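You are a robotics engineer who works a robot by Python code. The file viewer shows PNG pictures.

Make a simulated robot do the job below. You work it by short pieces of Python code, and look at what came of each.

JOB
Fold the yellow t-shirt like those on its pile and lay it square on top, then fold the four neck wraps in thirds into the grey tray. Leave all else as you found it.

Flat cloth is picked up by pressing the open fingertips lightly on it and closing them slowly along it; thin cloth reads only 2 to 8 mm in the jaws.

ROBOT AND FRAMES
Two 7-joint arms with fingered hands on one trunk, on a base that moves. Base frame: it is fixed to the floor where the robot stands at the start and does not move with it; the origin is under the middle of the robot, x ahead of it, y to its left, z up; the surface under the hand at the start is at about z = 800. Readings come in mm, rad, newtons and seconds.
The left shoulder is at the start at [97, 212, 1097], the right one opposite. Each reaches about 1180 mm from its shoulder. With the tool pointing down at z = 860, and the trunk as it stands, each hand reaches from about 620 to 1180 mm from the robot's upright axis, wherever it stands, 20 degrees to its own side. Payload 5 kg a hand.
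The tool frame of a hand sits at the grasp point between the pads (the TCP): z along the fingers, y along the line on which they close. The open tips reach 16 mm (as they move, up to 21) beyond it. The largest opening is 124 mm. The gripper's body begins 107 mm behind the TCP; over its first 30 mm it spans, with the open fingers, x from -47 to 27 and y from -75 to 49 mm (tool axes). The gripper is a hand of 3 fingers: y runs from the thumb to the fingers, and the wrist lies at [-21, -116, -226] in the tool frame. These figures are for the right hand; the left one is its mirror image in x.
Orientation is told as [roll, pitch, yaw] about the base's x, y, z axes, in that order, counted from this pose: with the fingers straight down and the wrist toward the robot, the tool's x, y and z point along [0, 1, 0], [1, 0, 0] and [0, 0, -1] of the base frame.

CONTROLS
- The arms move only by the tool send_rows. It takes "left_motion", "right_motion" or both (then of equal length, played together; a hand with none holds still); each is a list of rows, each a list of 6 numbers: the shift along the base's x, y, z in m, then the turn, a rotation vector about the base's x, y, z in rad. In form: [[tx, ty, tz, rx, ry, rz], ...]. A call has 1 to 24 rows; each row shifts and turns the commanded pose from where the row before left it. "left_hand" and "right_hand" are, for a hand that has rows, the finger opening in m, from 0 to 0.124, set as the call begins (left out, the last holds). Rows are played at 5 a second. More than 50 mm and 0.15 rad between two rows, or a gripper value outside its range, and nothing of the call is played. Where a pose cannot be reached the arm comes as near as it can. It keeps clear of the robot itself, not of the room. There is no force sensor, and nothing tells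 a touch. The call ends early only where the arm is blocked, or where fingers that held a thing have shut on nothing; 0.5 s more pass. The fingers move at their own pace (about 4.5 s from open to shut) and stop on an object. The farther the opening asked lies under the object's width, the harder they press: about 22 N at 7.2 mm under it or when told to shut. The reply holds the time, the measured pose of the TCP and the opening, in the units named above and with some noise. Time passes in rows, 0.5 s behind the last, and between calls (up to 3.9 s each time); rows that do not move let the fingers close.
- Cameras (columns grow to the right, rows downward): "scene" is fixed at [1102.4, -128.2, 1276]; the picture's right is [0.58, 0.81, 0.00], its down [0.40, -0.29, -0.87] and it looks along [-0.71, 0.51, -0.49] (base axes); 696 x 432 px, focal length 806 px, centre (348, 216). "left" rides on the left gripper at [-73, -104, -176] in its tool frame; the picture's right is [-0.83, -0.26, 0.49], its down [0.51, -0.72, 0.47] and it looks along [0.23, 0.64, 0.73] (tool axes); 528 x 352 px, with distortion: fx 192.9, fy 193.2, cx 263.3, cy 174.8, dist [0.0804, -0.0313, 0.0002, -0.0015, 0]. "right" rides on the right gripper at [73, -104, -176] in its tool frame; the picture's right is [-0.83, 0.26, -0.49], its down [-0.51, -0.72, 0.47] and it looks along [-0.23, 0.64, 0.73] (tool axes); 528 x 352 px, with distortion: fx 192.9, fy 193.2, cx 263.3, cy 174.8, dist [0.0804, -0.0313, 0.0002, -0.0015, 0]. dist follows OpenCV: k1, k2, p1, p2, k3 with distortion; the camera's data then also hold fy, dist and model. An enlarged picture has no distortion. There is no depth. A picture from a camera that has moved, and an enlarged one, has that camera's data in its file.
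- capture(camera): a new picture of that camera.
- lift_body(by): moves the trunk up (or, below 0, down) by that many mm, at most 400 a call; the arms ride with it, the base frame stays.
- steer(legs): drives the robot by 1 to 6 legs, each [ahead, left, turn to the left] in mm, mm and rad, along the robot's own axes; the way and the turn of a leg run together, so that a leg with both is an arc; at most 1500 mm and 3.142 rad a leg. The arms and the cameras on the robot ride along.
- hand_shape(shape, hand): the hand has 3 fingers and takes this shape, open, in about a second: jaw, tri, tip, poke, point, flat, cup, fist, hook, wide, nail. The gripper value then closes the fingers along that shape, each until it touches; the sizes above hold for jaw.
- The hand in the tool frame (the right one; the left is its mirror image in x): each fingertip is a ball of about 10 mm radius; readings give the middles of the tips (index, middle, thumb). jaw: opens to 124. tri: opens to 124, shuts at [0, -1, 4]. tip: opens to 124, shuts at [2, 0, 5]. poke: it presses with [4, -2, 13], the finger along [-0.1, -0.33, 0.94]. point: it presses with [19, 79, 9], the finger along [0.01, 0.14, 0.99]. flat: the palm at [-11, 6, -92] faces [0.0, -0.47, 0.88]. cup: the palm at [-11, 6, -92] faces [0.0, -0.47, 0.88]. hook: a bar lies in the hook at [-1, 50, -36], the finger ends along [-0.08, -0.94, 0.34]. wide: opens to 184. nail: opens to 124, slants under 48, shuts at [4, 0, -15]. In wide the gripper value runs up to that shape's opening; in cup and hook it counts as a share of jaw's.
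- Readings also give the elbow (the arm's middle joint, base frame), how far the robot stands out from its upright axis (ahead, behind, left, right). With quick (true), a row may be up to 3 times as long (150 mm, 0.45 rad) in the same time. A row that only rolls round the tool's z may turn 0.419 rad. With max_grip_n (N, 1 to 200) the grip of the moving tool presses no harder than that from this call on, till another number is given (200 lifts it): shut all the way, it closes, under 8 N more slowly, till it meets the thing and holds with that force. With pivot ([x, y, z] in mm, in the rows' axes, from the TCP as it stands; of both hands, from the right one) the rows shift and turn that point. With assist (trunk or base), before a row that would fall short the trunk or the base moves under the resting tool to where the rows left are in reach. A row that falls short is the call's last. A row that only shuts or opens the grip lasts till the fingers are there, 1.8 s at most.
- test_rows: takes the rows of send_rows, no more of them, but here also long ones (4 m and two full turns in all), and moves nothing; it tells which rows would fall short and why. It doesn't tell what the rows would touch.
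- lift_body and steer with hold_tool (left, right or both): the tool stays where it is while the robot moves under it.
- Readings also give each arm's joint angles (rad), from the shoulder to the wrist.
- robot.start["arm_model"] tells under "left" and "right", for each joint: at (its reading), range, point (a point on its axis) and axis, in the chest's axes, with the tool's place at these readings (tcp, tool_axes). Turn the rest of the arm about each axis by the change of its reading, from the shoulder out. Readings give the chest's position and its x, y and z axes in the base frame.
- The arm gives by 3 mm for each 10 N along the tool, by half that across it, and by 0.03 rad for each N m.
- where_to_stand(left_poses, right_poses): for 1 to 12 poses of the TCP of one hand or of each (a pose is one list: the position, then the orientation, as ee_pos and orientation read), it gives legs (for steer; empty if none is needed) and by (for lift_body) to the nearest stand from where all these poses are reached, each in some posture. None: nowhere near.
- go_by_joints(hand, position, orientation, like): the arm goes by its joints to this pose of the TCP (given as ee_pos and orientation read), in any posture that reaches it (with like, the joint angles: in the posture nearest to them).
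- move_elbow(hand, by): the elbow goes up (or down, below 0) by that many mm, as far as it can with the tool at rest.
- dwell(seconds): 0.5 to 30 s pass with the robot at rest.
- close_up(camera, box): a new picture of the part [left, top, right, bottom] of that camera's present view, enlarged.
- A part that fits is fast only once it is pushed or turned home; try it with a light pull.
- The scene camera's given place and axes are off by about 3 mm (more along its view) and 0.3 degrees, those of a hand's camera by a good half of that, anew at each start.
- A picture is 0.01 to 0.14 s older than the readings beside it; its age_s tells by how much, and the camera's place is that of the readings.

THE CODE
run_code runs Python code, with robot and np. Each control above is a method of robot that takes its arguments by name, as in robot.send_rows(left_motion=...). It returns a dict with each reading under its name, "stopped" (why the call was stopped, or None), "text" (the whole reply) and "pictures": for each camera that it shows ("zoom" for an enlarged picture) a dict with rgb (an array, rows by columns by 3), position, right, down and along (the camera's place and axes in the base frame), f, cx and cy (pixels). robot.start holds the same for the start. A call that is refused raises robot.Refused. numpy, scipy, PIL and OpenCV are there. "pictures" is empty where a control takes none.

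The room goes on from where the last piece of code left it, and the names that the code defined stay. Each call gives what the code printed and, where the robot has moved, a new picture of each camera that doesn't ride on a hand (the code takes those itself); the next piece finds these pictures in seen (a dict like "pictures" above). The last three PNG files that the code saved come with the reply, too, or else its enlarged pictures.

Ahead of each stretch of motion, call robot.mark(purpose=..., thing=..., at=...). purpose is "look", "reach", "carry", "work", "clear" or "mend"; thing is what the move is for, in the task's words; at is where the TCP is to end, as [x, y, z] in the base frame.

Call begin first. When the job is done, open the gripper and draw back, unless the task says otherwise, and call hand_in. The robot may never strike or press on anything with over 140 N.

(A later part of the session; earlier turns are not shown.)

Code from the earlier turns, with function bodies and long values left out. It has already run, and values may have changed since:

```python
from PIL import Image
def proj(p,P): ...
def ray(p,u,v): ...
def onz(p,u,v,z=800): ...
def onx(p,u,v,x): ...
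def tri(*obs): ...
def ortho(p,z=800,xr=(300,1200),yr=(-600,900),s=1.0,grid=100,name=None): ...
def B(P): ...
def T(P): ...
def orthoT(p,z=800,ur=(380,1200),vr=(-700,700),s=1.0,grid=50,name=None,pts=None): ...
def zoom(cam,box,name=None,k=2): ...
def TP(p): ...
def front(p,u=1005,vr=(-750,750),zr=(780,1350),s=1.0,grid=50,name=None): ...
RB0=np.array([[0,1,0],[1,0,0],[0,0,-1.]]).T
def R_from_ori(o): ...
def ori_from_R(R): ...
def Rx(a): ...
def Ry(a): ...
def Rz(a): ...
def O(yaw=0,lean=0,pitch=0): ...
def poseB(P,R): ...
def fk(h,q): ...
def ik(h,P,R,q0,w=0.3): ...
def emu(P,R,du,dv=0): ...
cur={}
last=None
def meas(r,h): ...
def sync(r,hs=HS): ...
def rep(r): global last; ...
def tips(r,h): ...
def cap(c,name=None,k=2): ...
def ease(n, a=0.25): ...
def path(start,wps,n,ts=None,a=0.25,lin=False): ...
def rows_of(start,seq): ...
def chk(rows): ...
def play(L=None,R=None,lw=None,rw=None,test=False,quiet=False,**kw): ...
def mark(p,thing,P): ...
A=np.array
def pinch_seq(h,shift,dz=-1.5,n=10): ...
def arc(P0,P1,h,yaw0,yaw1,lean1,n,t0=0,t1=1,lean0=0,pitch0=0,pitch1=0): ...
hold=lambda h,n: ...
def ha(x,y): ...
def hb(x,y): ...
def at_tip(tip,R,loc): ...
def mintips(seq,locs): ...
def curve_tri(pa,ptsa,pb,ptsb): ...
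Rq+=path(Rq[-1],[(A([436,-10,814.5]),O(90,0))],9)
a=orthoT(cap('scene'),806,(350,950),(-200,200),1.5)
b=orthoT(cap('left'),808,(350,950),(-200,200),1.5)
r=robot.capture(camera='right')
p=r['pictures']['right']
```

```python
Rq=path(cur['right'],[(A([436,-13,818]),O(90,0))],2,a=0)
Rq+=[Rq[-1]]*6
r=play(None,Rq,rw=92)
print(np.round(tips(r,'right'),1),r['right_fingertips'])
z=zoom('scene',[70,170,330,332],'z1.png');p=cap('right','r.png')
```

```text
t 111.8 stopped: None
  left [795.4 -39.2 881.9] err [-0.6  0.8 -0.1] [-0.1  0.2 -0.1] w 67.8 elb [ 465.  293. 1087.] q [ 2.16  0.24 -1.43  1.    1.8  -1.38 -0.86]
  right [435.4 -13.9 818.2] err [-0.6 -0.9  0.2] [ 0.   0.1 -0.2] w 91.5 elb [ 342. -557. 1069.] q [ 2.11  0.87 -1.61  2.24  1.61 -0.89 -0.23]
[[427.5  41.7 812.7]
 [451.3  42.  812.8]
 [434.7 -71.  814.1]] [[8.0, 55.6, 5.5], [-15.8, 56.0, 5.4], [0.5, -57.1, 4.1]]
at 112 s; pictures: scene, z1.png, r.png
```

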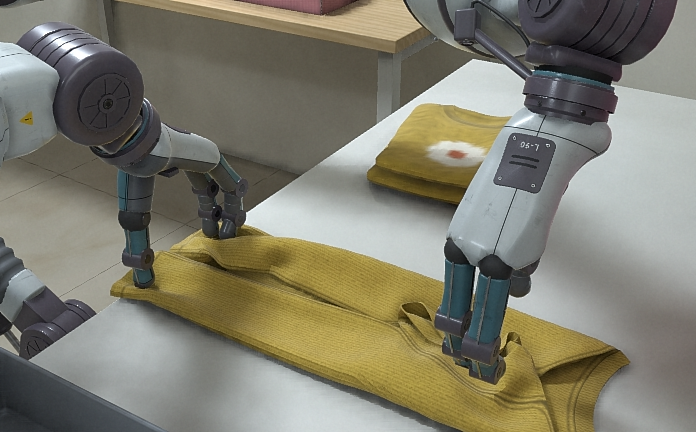

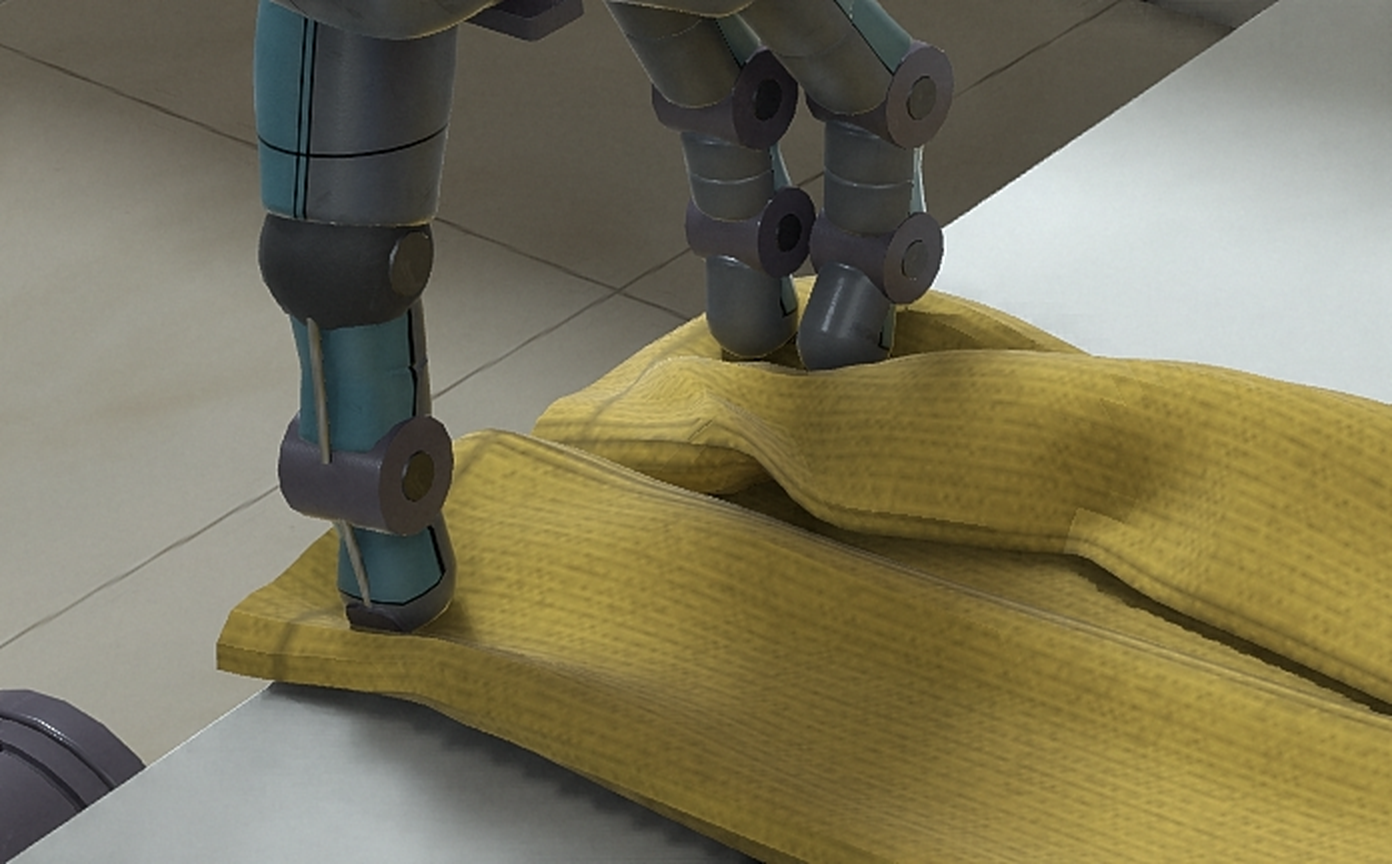

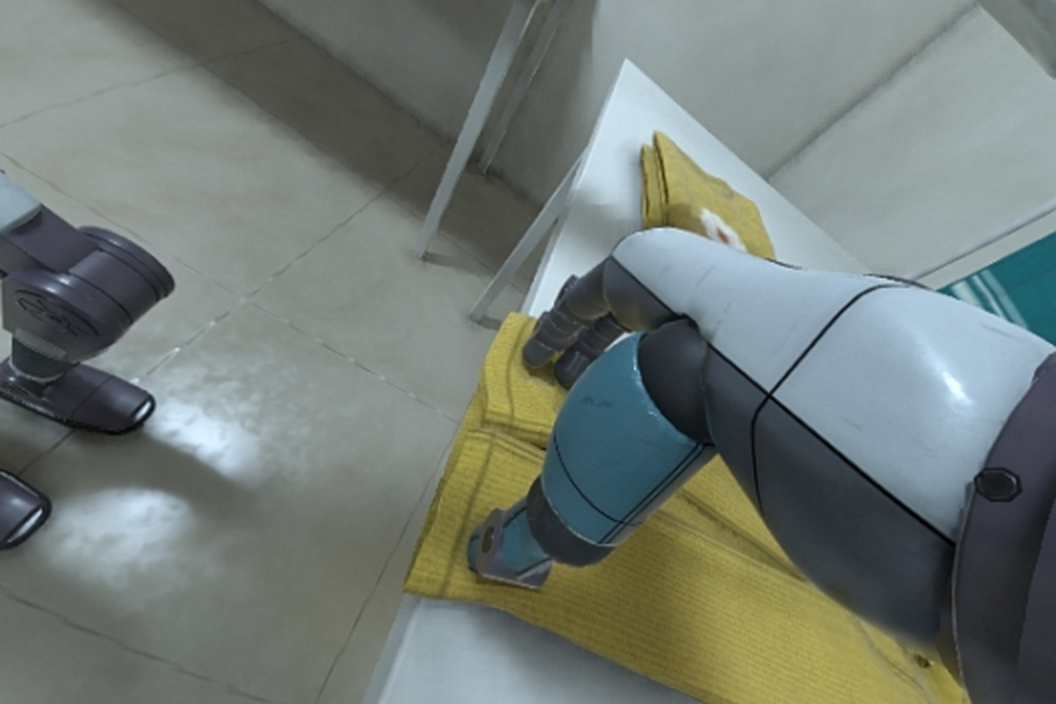

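```python
mark('reach','yellow t-shirt',[858,3,814])
Lq=path(cur['left'],[(A([845,-5,868]),O(-90,-2)),(A([858,2,842]),O(-90,0))],7)
t=play(Lq,None,test=True)
r=play(Lq,None,lw=46)
L3=cap('left','l.png');S3=cap('scene')
a=orthoT(S3,803,(740,920),(-130,110),3.5,grid=20,pts=tips(r,'left'));b=orthoT(L3,803,(740,920),(-130,110),3.5,grid=20,pts=tips(r,'left'))
Image.fromarray(np.hstack([a,b])).save('o1.png')
```

```text
{'left': (np.float64(17.3), np.float64(0.045))}
every row is in reach
left fingertips at the last pose, as now bent (base frame): [[797.0, 294.0, 837.0], [820.0, 303.0, 837.0], [771.0, 379.0, 838.0]]
t 113.7 stopped: None
  left [858.3   3.  842. ] err [0.3 1.  0. ] [-0.2  0.  -0.2] w 45.1 elb [ 466.  276. 1047.] q [ 2.07  0.21 -1.29  0.69  1.88 -1.37 -1.18]
  right [435.4 -13.8 818.2] err [-0.6 -0.8  0.2] [ 0.   0.  -0.2] w 91.5 elb [ 342. -557. 1069.] q [ 2.11  0.87 -1.61  2.24  1.61 -0.89 -0.23]
at 114 s; pictures: scene, l.png, o1.png
```

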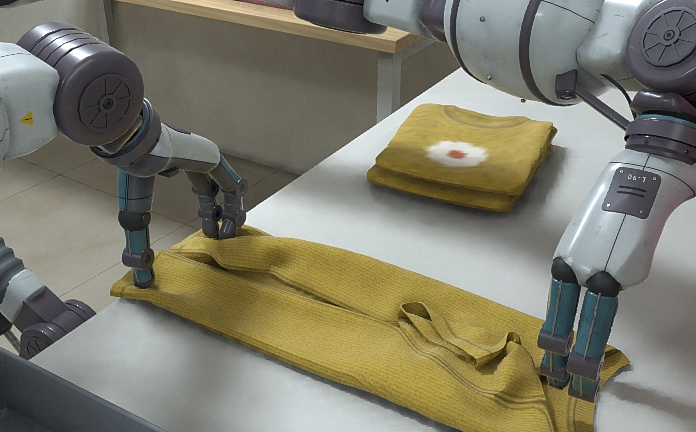

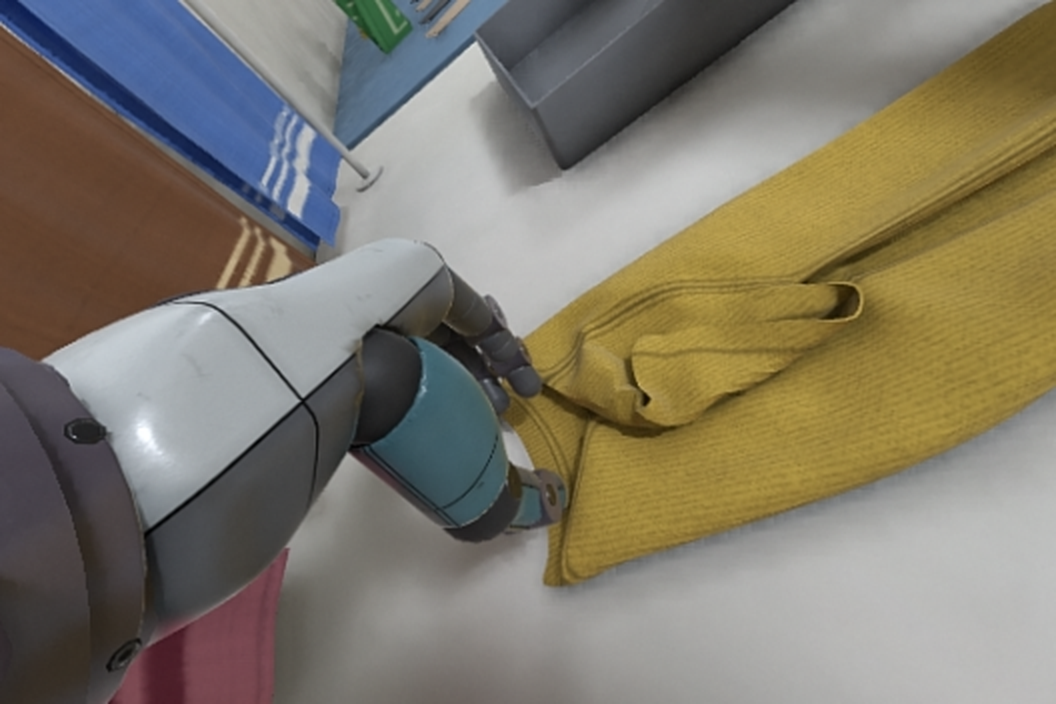

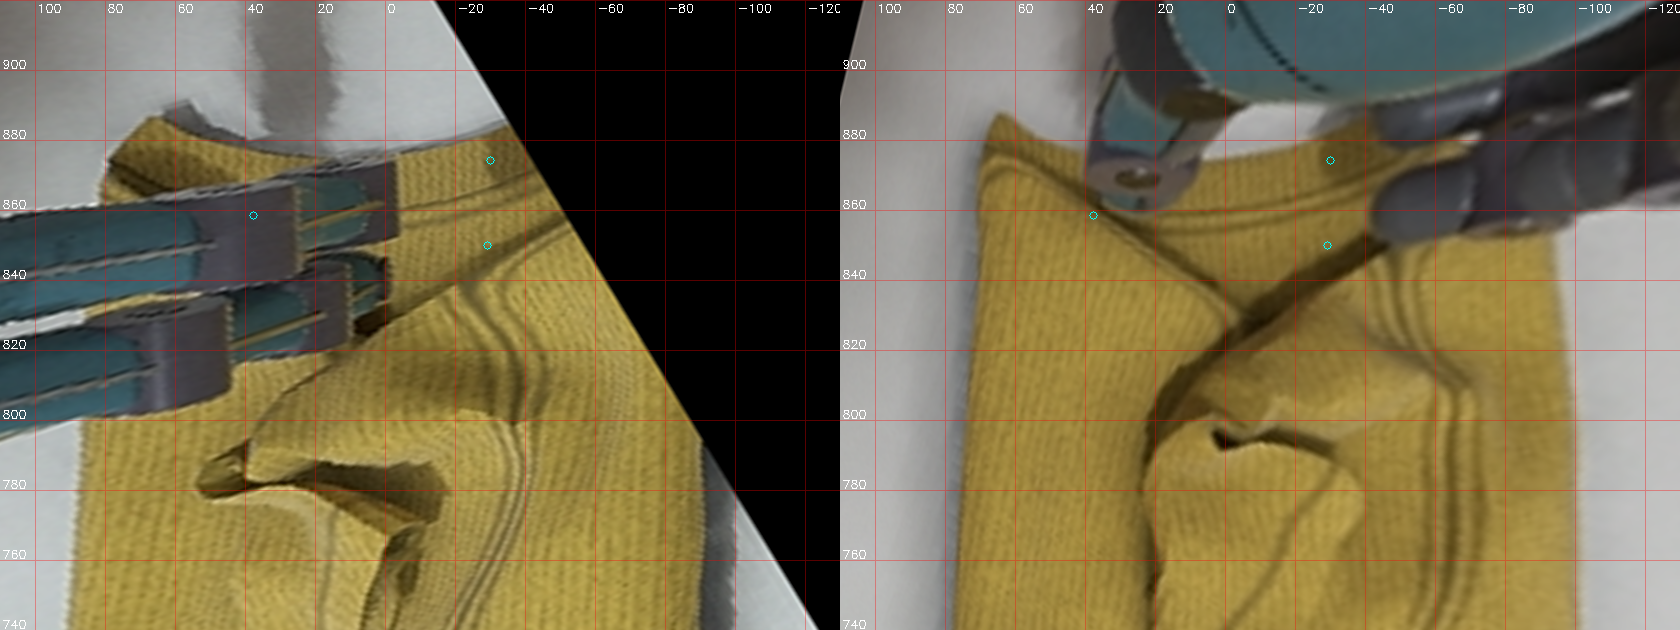

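```python
Lq=path(cur['left'],[(A([861,-4,828]),O(-90)),(A([861,-4,812.5]),O(-90))],5)
r=play(Lq,None,lw=52)
print(np.round(tips(r,'left'),1),r['left_fingertips'])
z=zoom('scene',[490,300,696,428],'z1.png')
```

```text
t 115.1 stopped: None
  left [860.6  -3.6 814.5] err [-0.4  0.4  2. ] [-0.3 -0.1 -0.2] w 50.7 elb [ 466.  266. 1038.] q [ 2.05  0.19 -1.32  0.65  1.91 -1.34 -1.21]
  right [435.1 -13.9 818.4] err [-0.9 -0.9  0.4] [ 0.   0.  -0.2] w 91.5 elb [ 342. -557. 1068.] q [ 2.11  0.87 -1.61  2.24  1.61 -0.89 -0.23]
[[853.2 -39.1 810.1]
 [876.6 -40.  809.7]
 [860.4  33.2 810.6]] [[-7.3, 35.5, 4.6], [16.1, 36.4, 5.0], [-0.4, -36.8, 3.7]]
at 115 s; pictures: scene, z1.png
```

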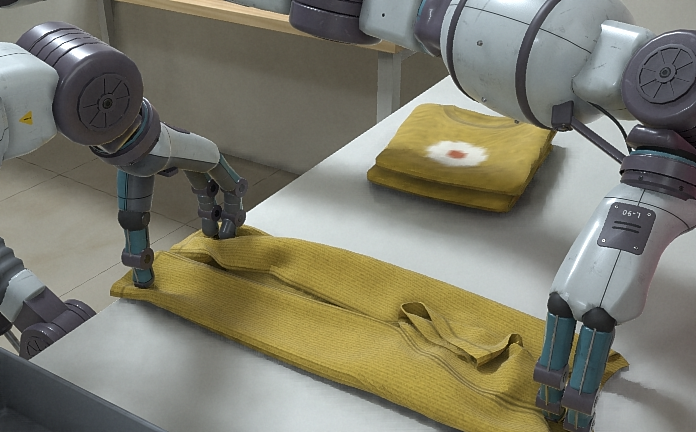

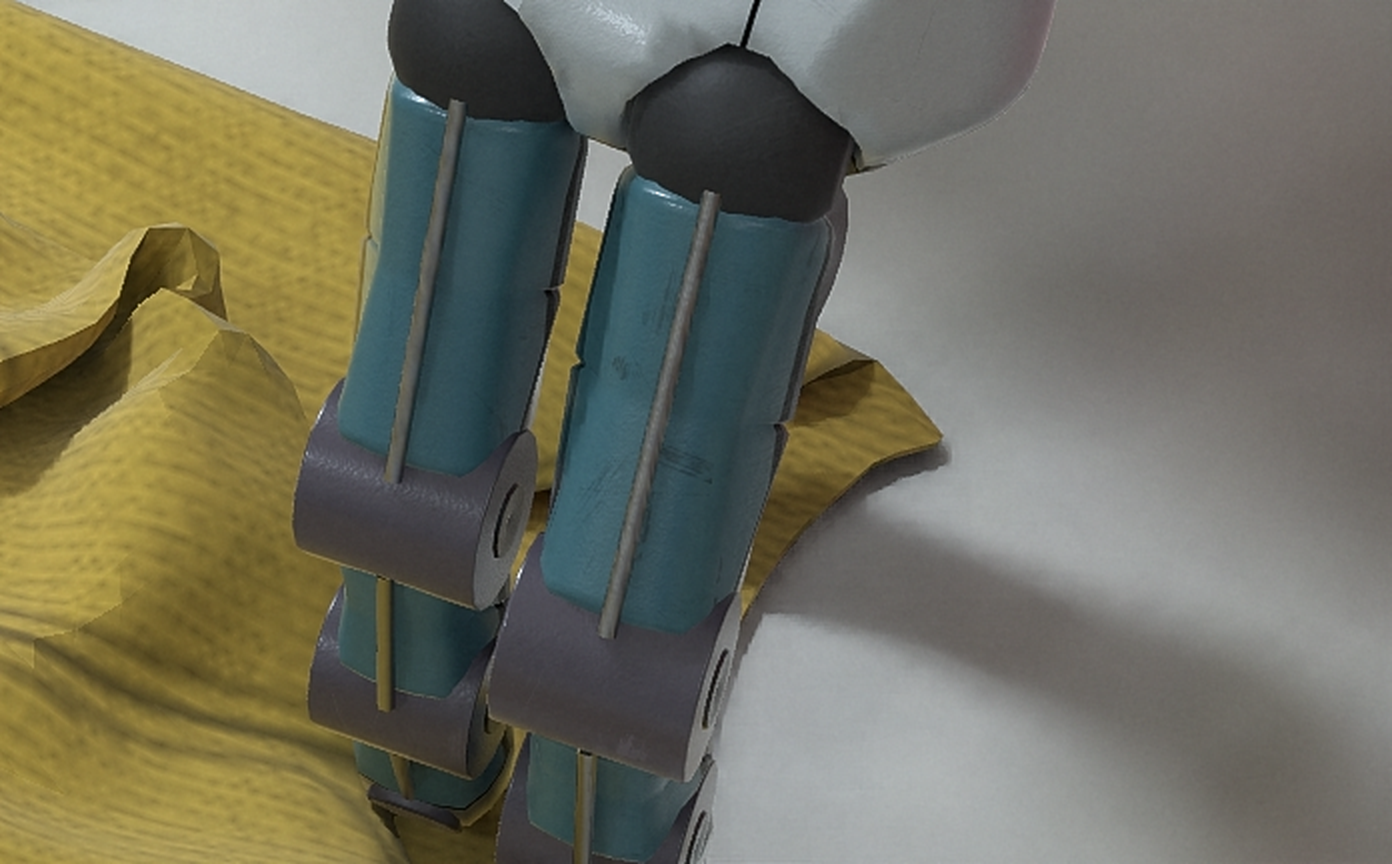

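```python
mark('work','yellow t-shirt',[861,-4,812.5])
r=play(pinch_seq('left',0,0,10),None,lw=0)
print(np.round(tips(r,'left'),1),r['left_fingertips'])
z=zoom('scene',[470,290,696,432],'z1.png');zl=zoom('left',[200,150,400,300],'z2.png')
def OP(yaw,pitch,lean=0): return Rx(-lean)@Ry(-pitch)@Rz(yaw)@RB0
P0=cur['left'][0].copy()
wps=[(A([845,-5,850]),OP(-90,6)),(A([770,-7,935]),OP(-90,28)),(A([640,-8,1000]),OP(-90,62)),(A([530,-9,965]),OP(-90,90)),(A([455,-9,895]),OP(-90,105))]
Lq=path(cur['left'],wps,24)
t=play(Lq,None,test=True)
```

```text
t 119.6 stopped: None
  left [860.8  -3.5 815.3] err [-0.2  0.5  2.8] [-0.3 -0.1 -0.1] w 0.0 elb [ 467.  266. 1038.] q [ 2.05  0.19 -1.32  0.65  1.91 -1.34 -1.21]
  right [434.6 -14.1 818.8] err [-1.4 -1.1  0.8] [ 0.   0.  -0.2] w 91.5 elb [ 341. -558. 1068.] q [ 2.11  0.87 -1.61  2.24  1.61 -0.89 -0.23]
[[ 8.520e+02 -1.170e+01  8.104e+02]
 [ 8.771e+02 -3.000e-01  8.124e+02]
 [ 8.612e+02  1.700e+00  8.132e+02]] [[-8.8, 8.2, 4.9], [16.3, -3.2, 2.9], [0.4, -5.2, 2.1]]
{'left': (np.float64(28.0), np.float64(0.107))}
left hand would fall short: row 18, 19, 20, 21, 22, 24 (row 18: joint 4 at its end (1 is at the shoulder); short by 21.0 mm and 0.087 rad; the last pose is in reach with the trunk moved by 50.0 mm; with assist the robot looks for a place from which the rows are in reach)
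left fingertips at the last pose, as now bent (base frame): [[433.0, 165.0, 888.0], [420.0, 171.0, 911.0], [423.0, 176.0, 896.0]]
at 120 s; pictures: scene, z1.png, z2.png
```

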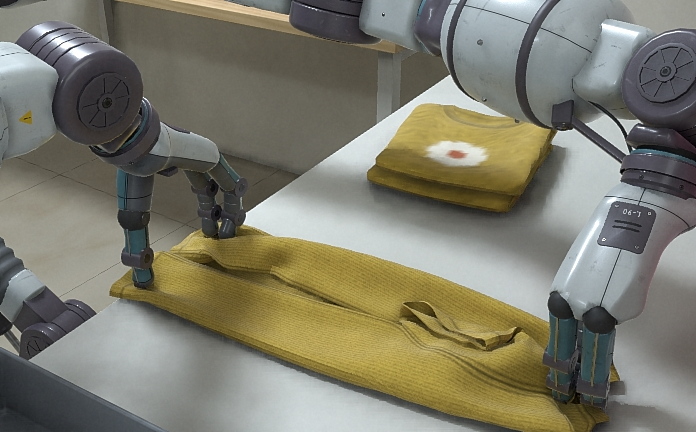

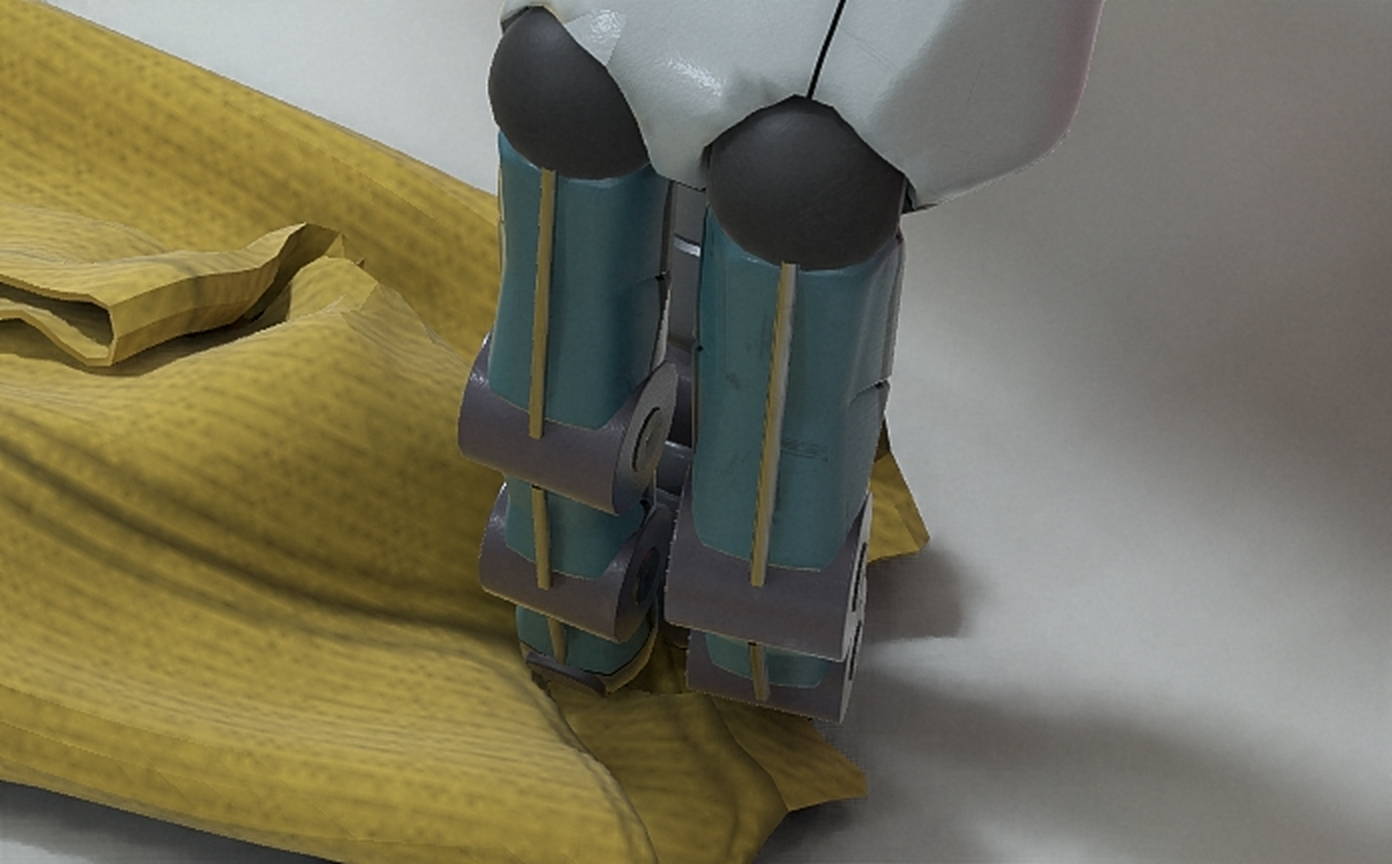

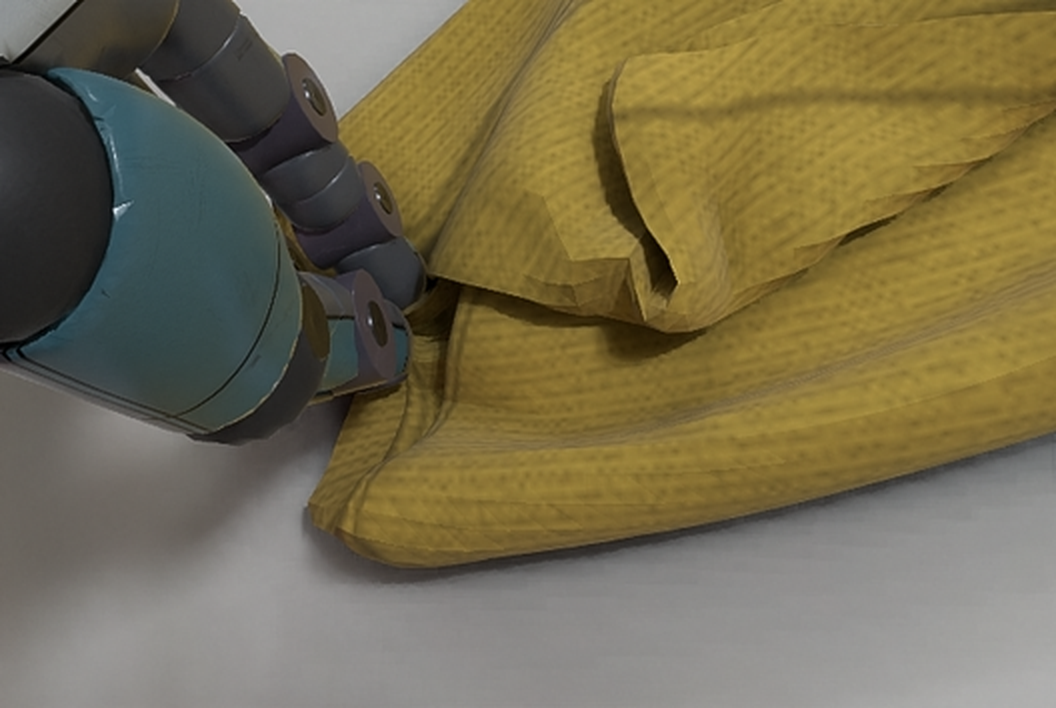

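```python
z=zoom('scene',[540,370,640,432],'z1.png');zl=zoom('left',[245,190,315,245],'z2.png')
zr=zoom('right',[400,130,528,250],'z3.png')
```

```text
at 120 s; pictures: z1.png, z2.png, z3.png
```

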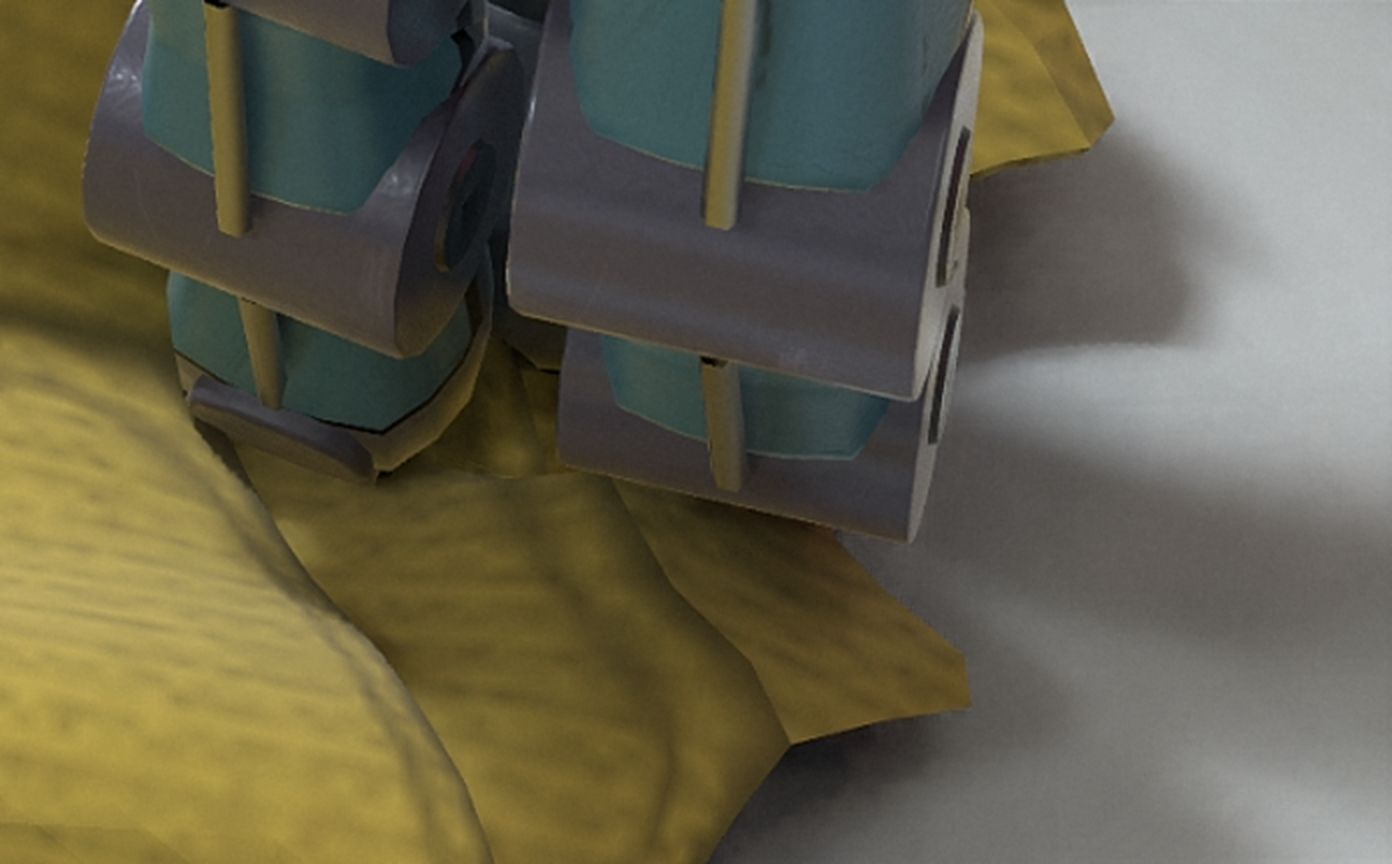

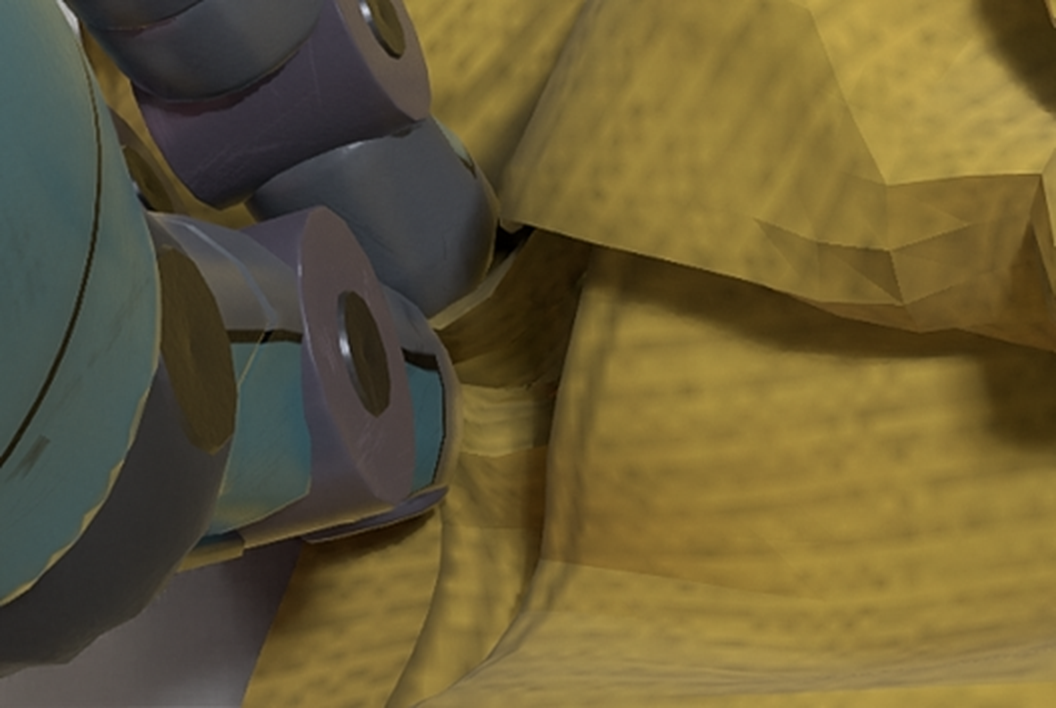

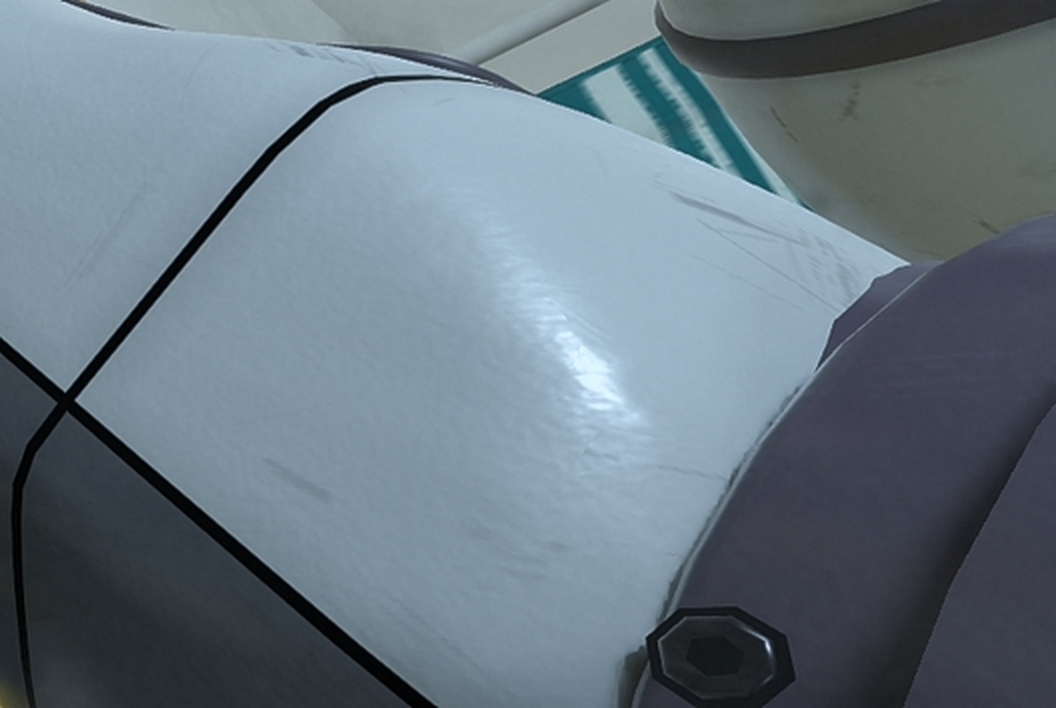

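```python
Lq=path(cur['left'],[(A([856,-4,830]),OP(-90,2)),(A([845,-5,850]),OP(-90,6))],5)
r=play(Lq,None)
print(r['left_fingertips'])
z=zoom('scene',[470,290,696,432],'z1.png');zl=zoom('left',[200,150,400,300],'z2.png')
```

```text
t 121.0 stopped: None
  left [844.5  -4.6 850.2] err [-0.5  0.4  0.2] [-0.4  0.1 -0. ] w 0.0 elb [ 456.  326. 1042.] q [ 2.06  0.31 -1.31  0.94  1.85 -1.24 -1.09]
  right [435.  -14.1 818.6] err [-1.  -1.1  0.6] [ 0.1  0.1 -0.2] w 91.5 elb [ 341. -558. 1068.] q [ 2.11  0.87 -1.61  2.24  1.61 -0.89 -0.23]
[[-8.8, 8.2, 4.9], [16.3, -3.2, 2.9], [-0.5, -4.1, 3.5]]
at 121 s; pictures: scene, z1.png, z2.png
```

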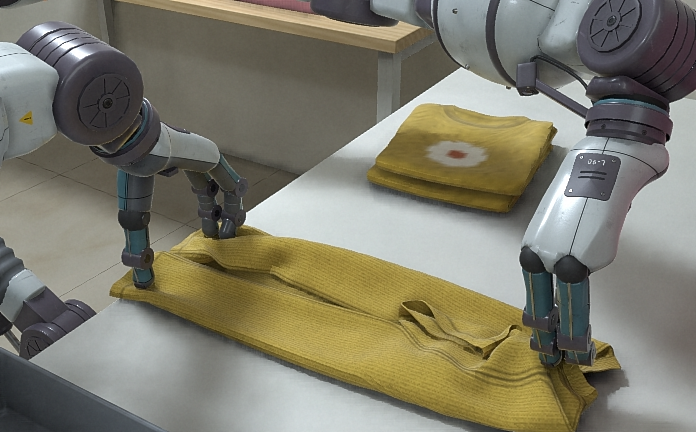

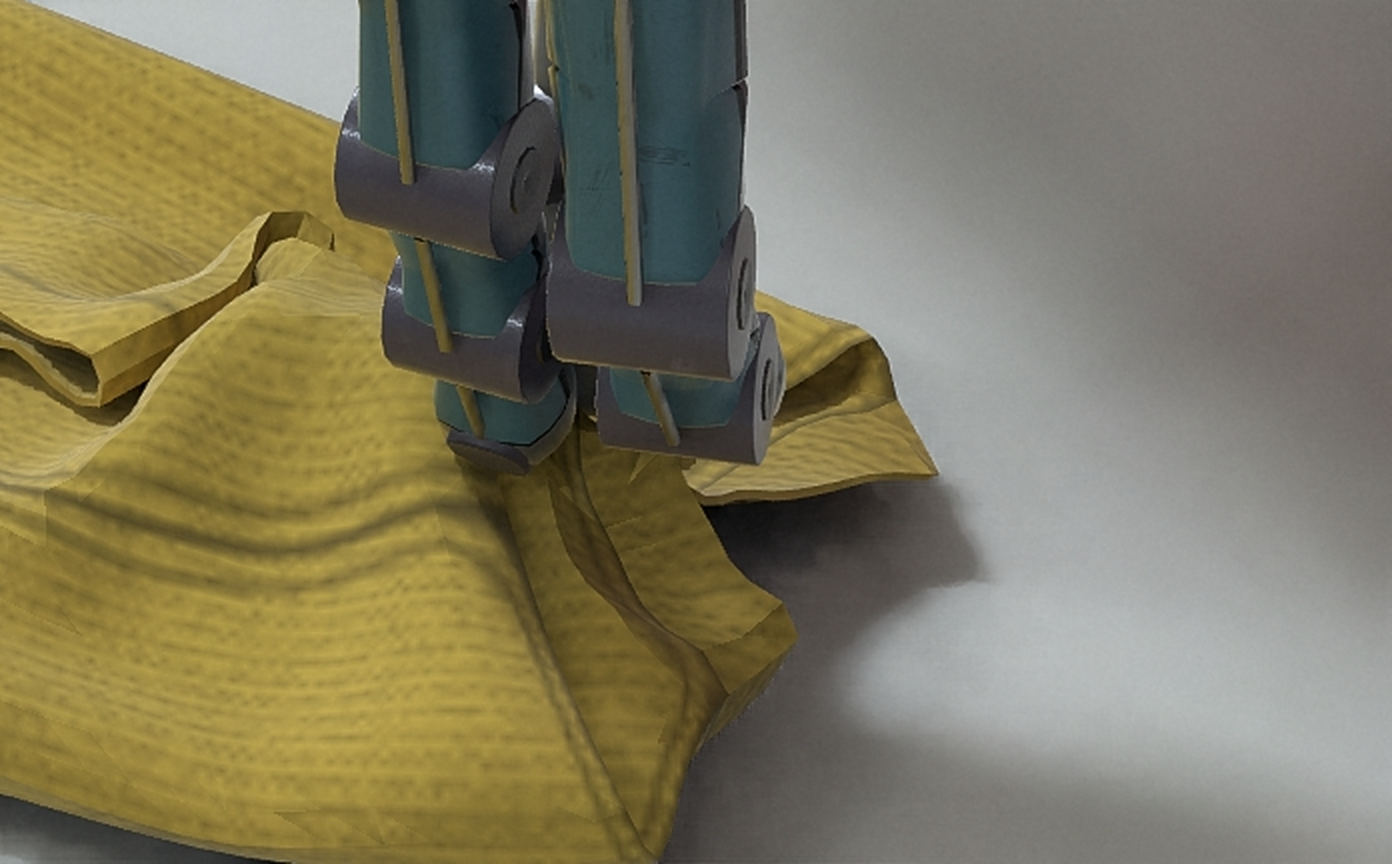

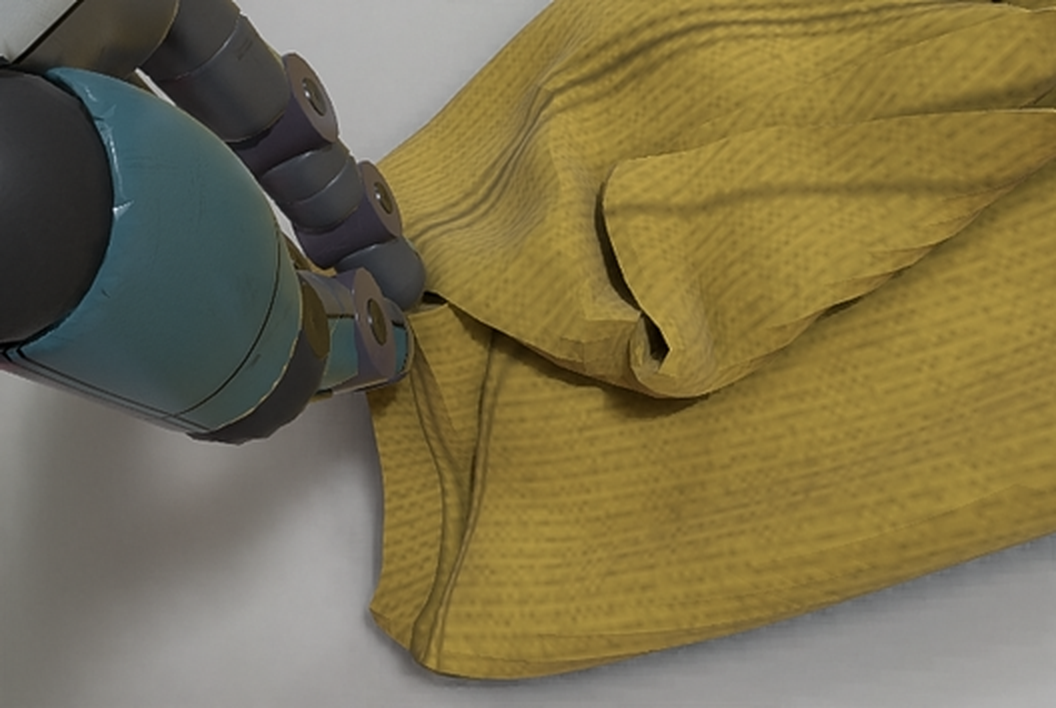

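```python
mark('work','yellow t-shirt',[640,-8,1005])
Lq=path(cur['left'],[(A([775,-7,935]),OP(-90,32)),(A([660,-8,1005]),OP(-90,68))],14)
t=play(Lq,None,test=True)
r=play(Lq,None)
print(r['left_fingertips'])
L3=cap('left','l.png');R3=cap('right','r.png')
```

```text
{'left': (np.float64(23.3), np.float64(0.094))}
every row is in reach
left fingertips at the last pose, as now bent (base frame): [[616.0, 243.0, 994.0], [617.0, 256.0, 1018.0], [611.0, 256.0, 1003.0]]
t 124.3 stopped: None
  left [ 659.7   -7.3 1004.7] err [-0.3  0.7 -0.3] [-0.  -0.  -0.2] w 0.0 elb [ 340.  530. 1038.] q [ 2.    0.81 -1.33  2.22  0.56 -0.83 -0.31]
  right [434.9 -14.2 818.6] err [-1.1 -1.2  0.6] [ 0.1  0.1 -0.2] w 91.5 elb [ 341. -558. 1069.] q [ 2.11  0.87 -1.61  2.24  1.61 -0.89 -0.23]
[[-8.3, 8.5, 5.8], [16.3, -3.2, 2.9], [-0.7, -2.7, 3.7]]
at 125 s; pictures: scene, l.png, r.png
```

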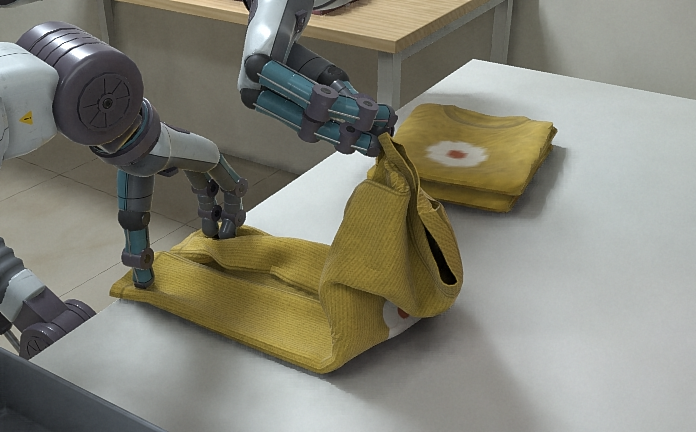

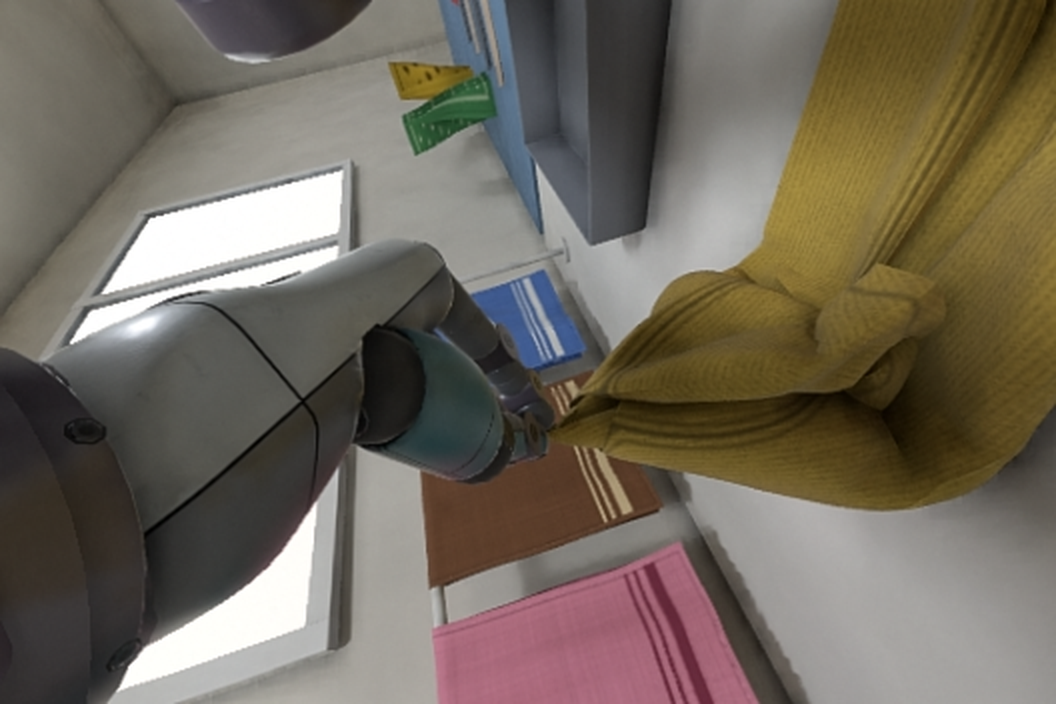

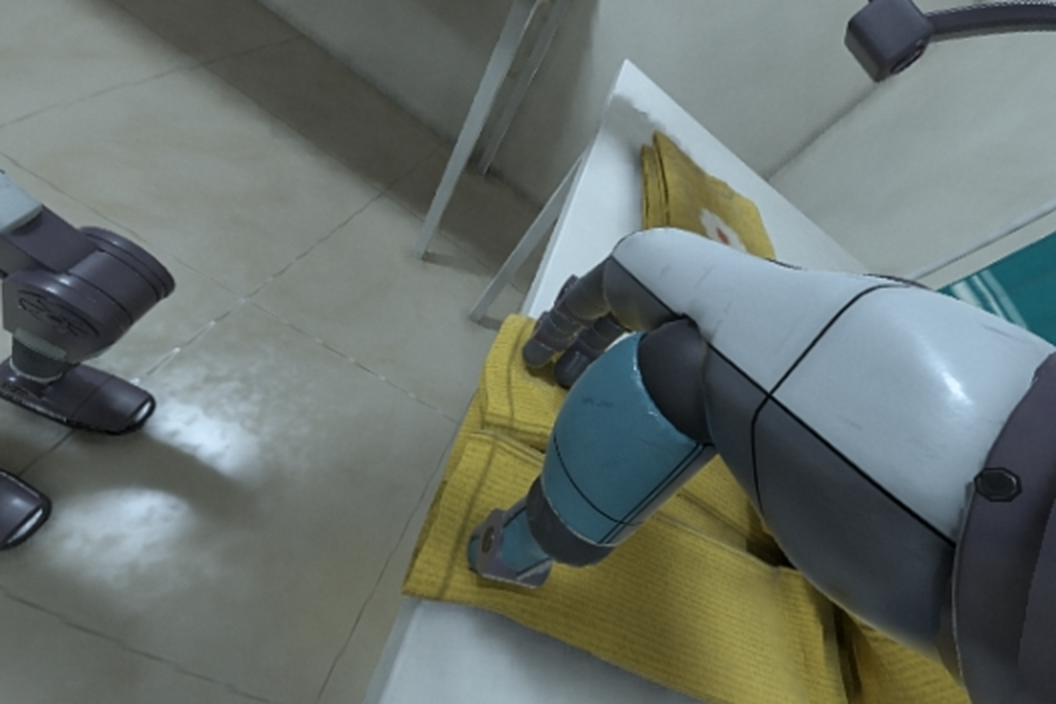

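```python
z=zoom('scene',[270,120,520,385],'z1.png');zl=zoom('left',[260,110,528,290],'z2.png')
```

```text
at 125 s; pictures: z1.png, z2.png
```

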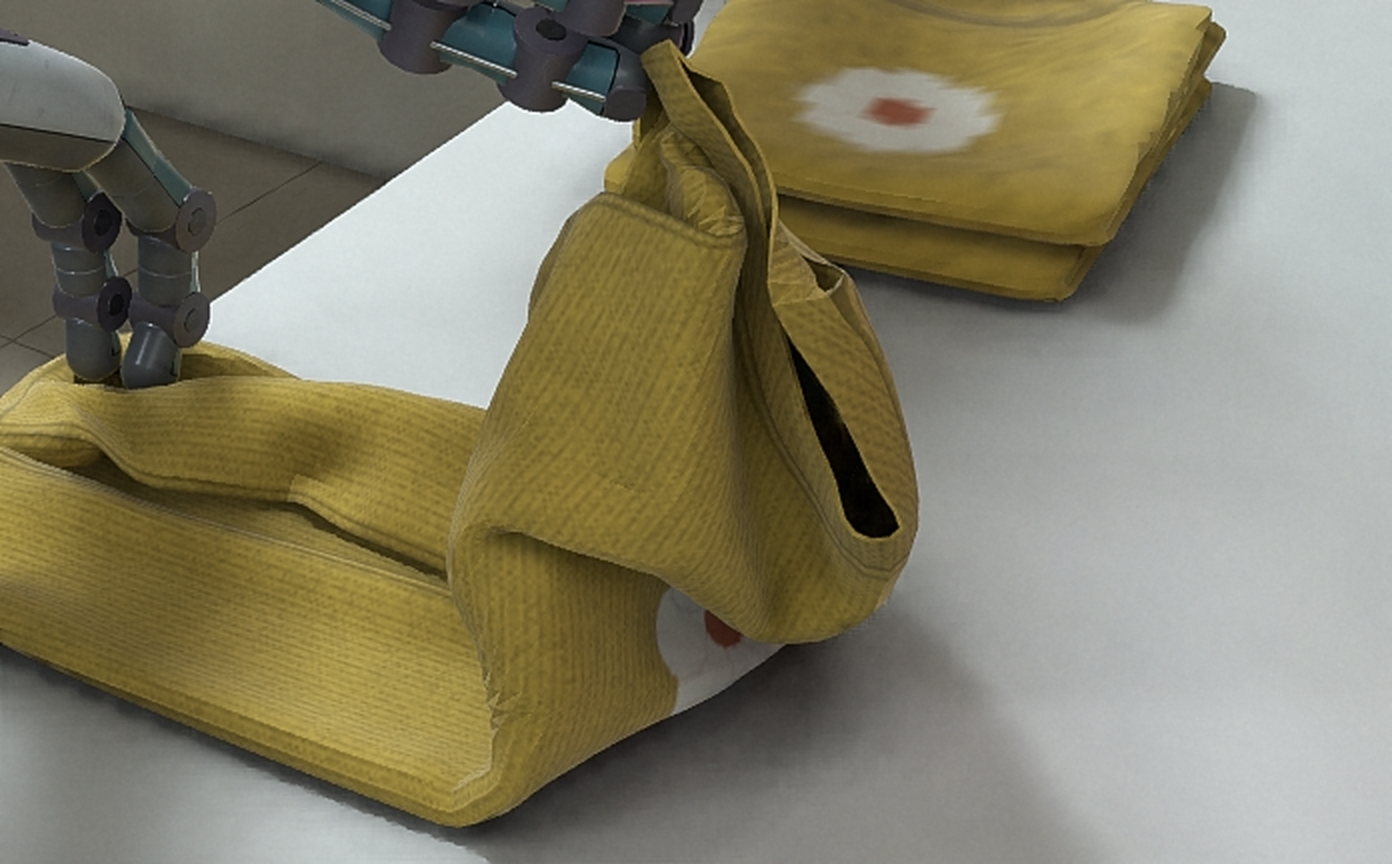

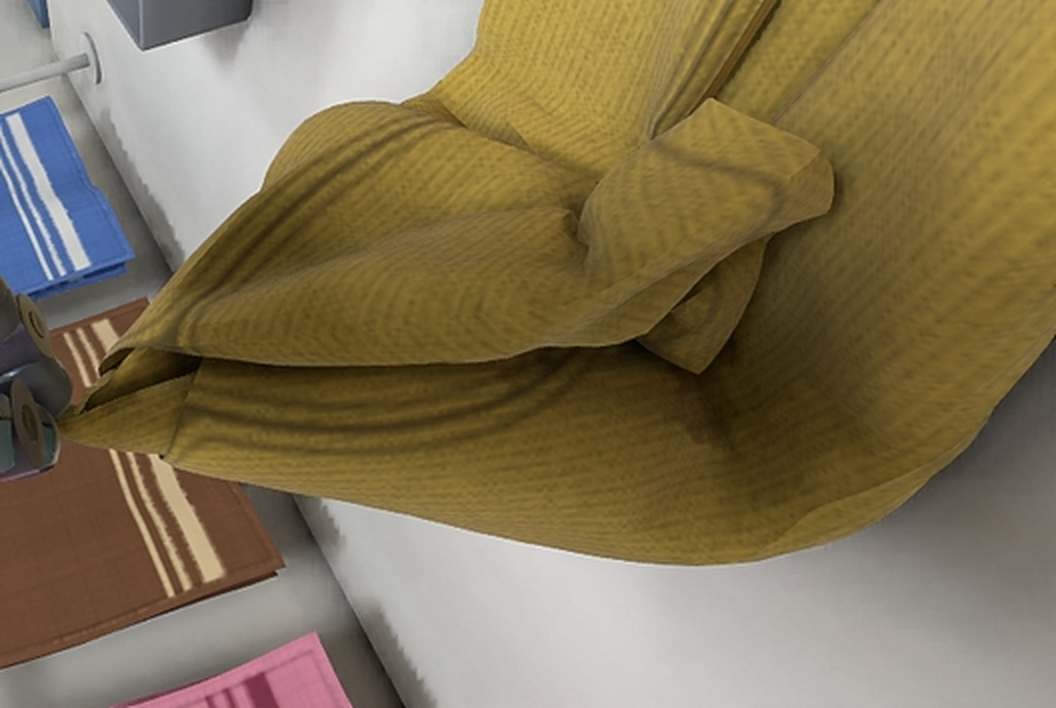

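```python
mark('work','yellow t-shirt',[420,-8,850])
Lq=path(cur['left'],[(A([620,-8,1008]),OP(-90,74))],10)
Rq=path(cur['right'],[(A([440,-20,860]),O(90,0)),(A([520,-160,930]),O(70,0))],10)
t=play(Lq,Rq,test=True)
r=play(Lq,Rq,rw=50)
r=robot.steer(legs=[[-150,0,0]],hold_tool='left');rep(r);sync(r)
print(r['robot x, y, heading'],T([*r['robot x, y, heading'][:2],0]))
Lq=path(cur['left'],[(A([530,-8,965]),OP(-90,85)),(A([465,-8,905]),OP(-90,88)),(A([425,-8,850]),OP(-90,88))],14)
t=play(Lq,None,test=True)
```

```text
{'left': (np.float64(4.9), np.float64(0.013)), 'right': (np.float64(33.5), np.float64(0.053))}
every row is in reach
left fingertips at the last pose, as now bent (base frame): [[579.0, 229.0, 998.0], [579.0, 240.0, 1022.0], [575.0, 239.0, 1007.0]]
right fingertips at the last pose, as now bent (base frame): [[530.0, 109.0, 926.0], [554.0, 111.0, 926.0], [544.0, -2.0, 926.0]]
t 127.1 stopped: None
  left [ 619.7   -7.9 1007.7] err [-0.3  0.1 -0.3] [ 0.1 -0.  -0.1] w 0.0 elb [ 329.  537. 1016.] q [ 1.93  0.83 -1.3   2.34  0.37 -0.89 -0.26]
  right [ 518.8 -161.   930.2] err [-1.2 -1.   0.2] [0.5 0.1 0.2] w 50.5 elb [ 241. -636. 1111.] q [ 2.24  1.14 -1.49  2.14  1.8  -1.03 -0.24]
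t 130.8 stopped: None
  left [ 619.1   -9.3 1007.9] err [-0.9 -1.3 -0.1] [ 0.2 -0.  -0.2] w 0.0 elb [ 213.  502. 1036.] q [ 2.01  0.74 -1.36  1.96  0.5  -0.63 -0.4 ]
  right [ 368.2 -164.3  930.2] err [-151.8   -4.3    0.2] [0.3 0.1 0.1] w 50.5 elb [  89. -638. 1111.] q [ 2.24  1.14 -1.49  2.14  1.8  -1.03 -0.23]
[-225.6, -109.2, 0.412] [-250.33373417  -12.37018741    0.        ]
{'left': (np.float64(22.6), np.float64(0.043))}
every row is in reach
left fingertips at the last pose, as now bent (base frame): [[402.0, 153.0, 841.0], [396.0, 162.0, 866.0], [395.0, 162.0, 850.0]]
at 131 s; pictures: scene
```

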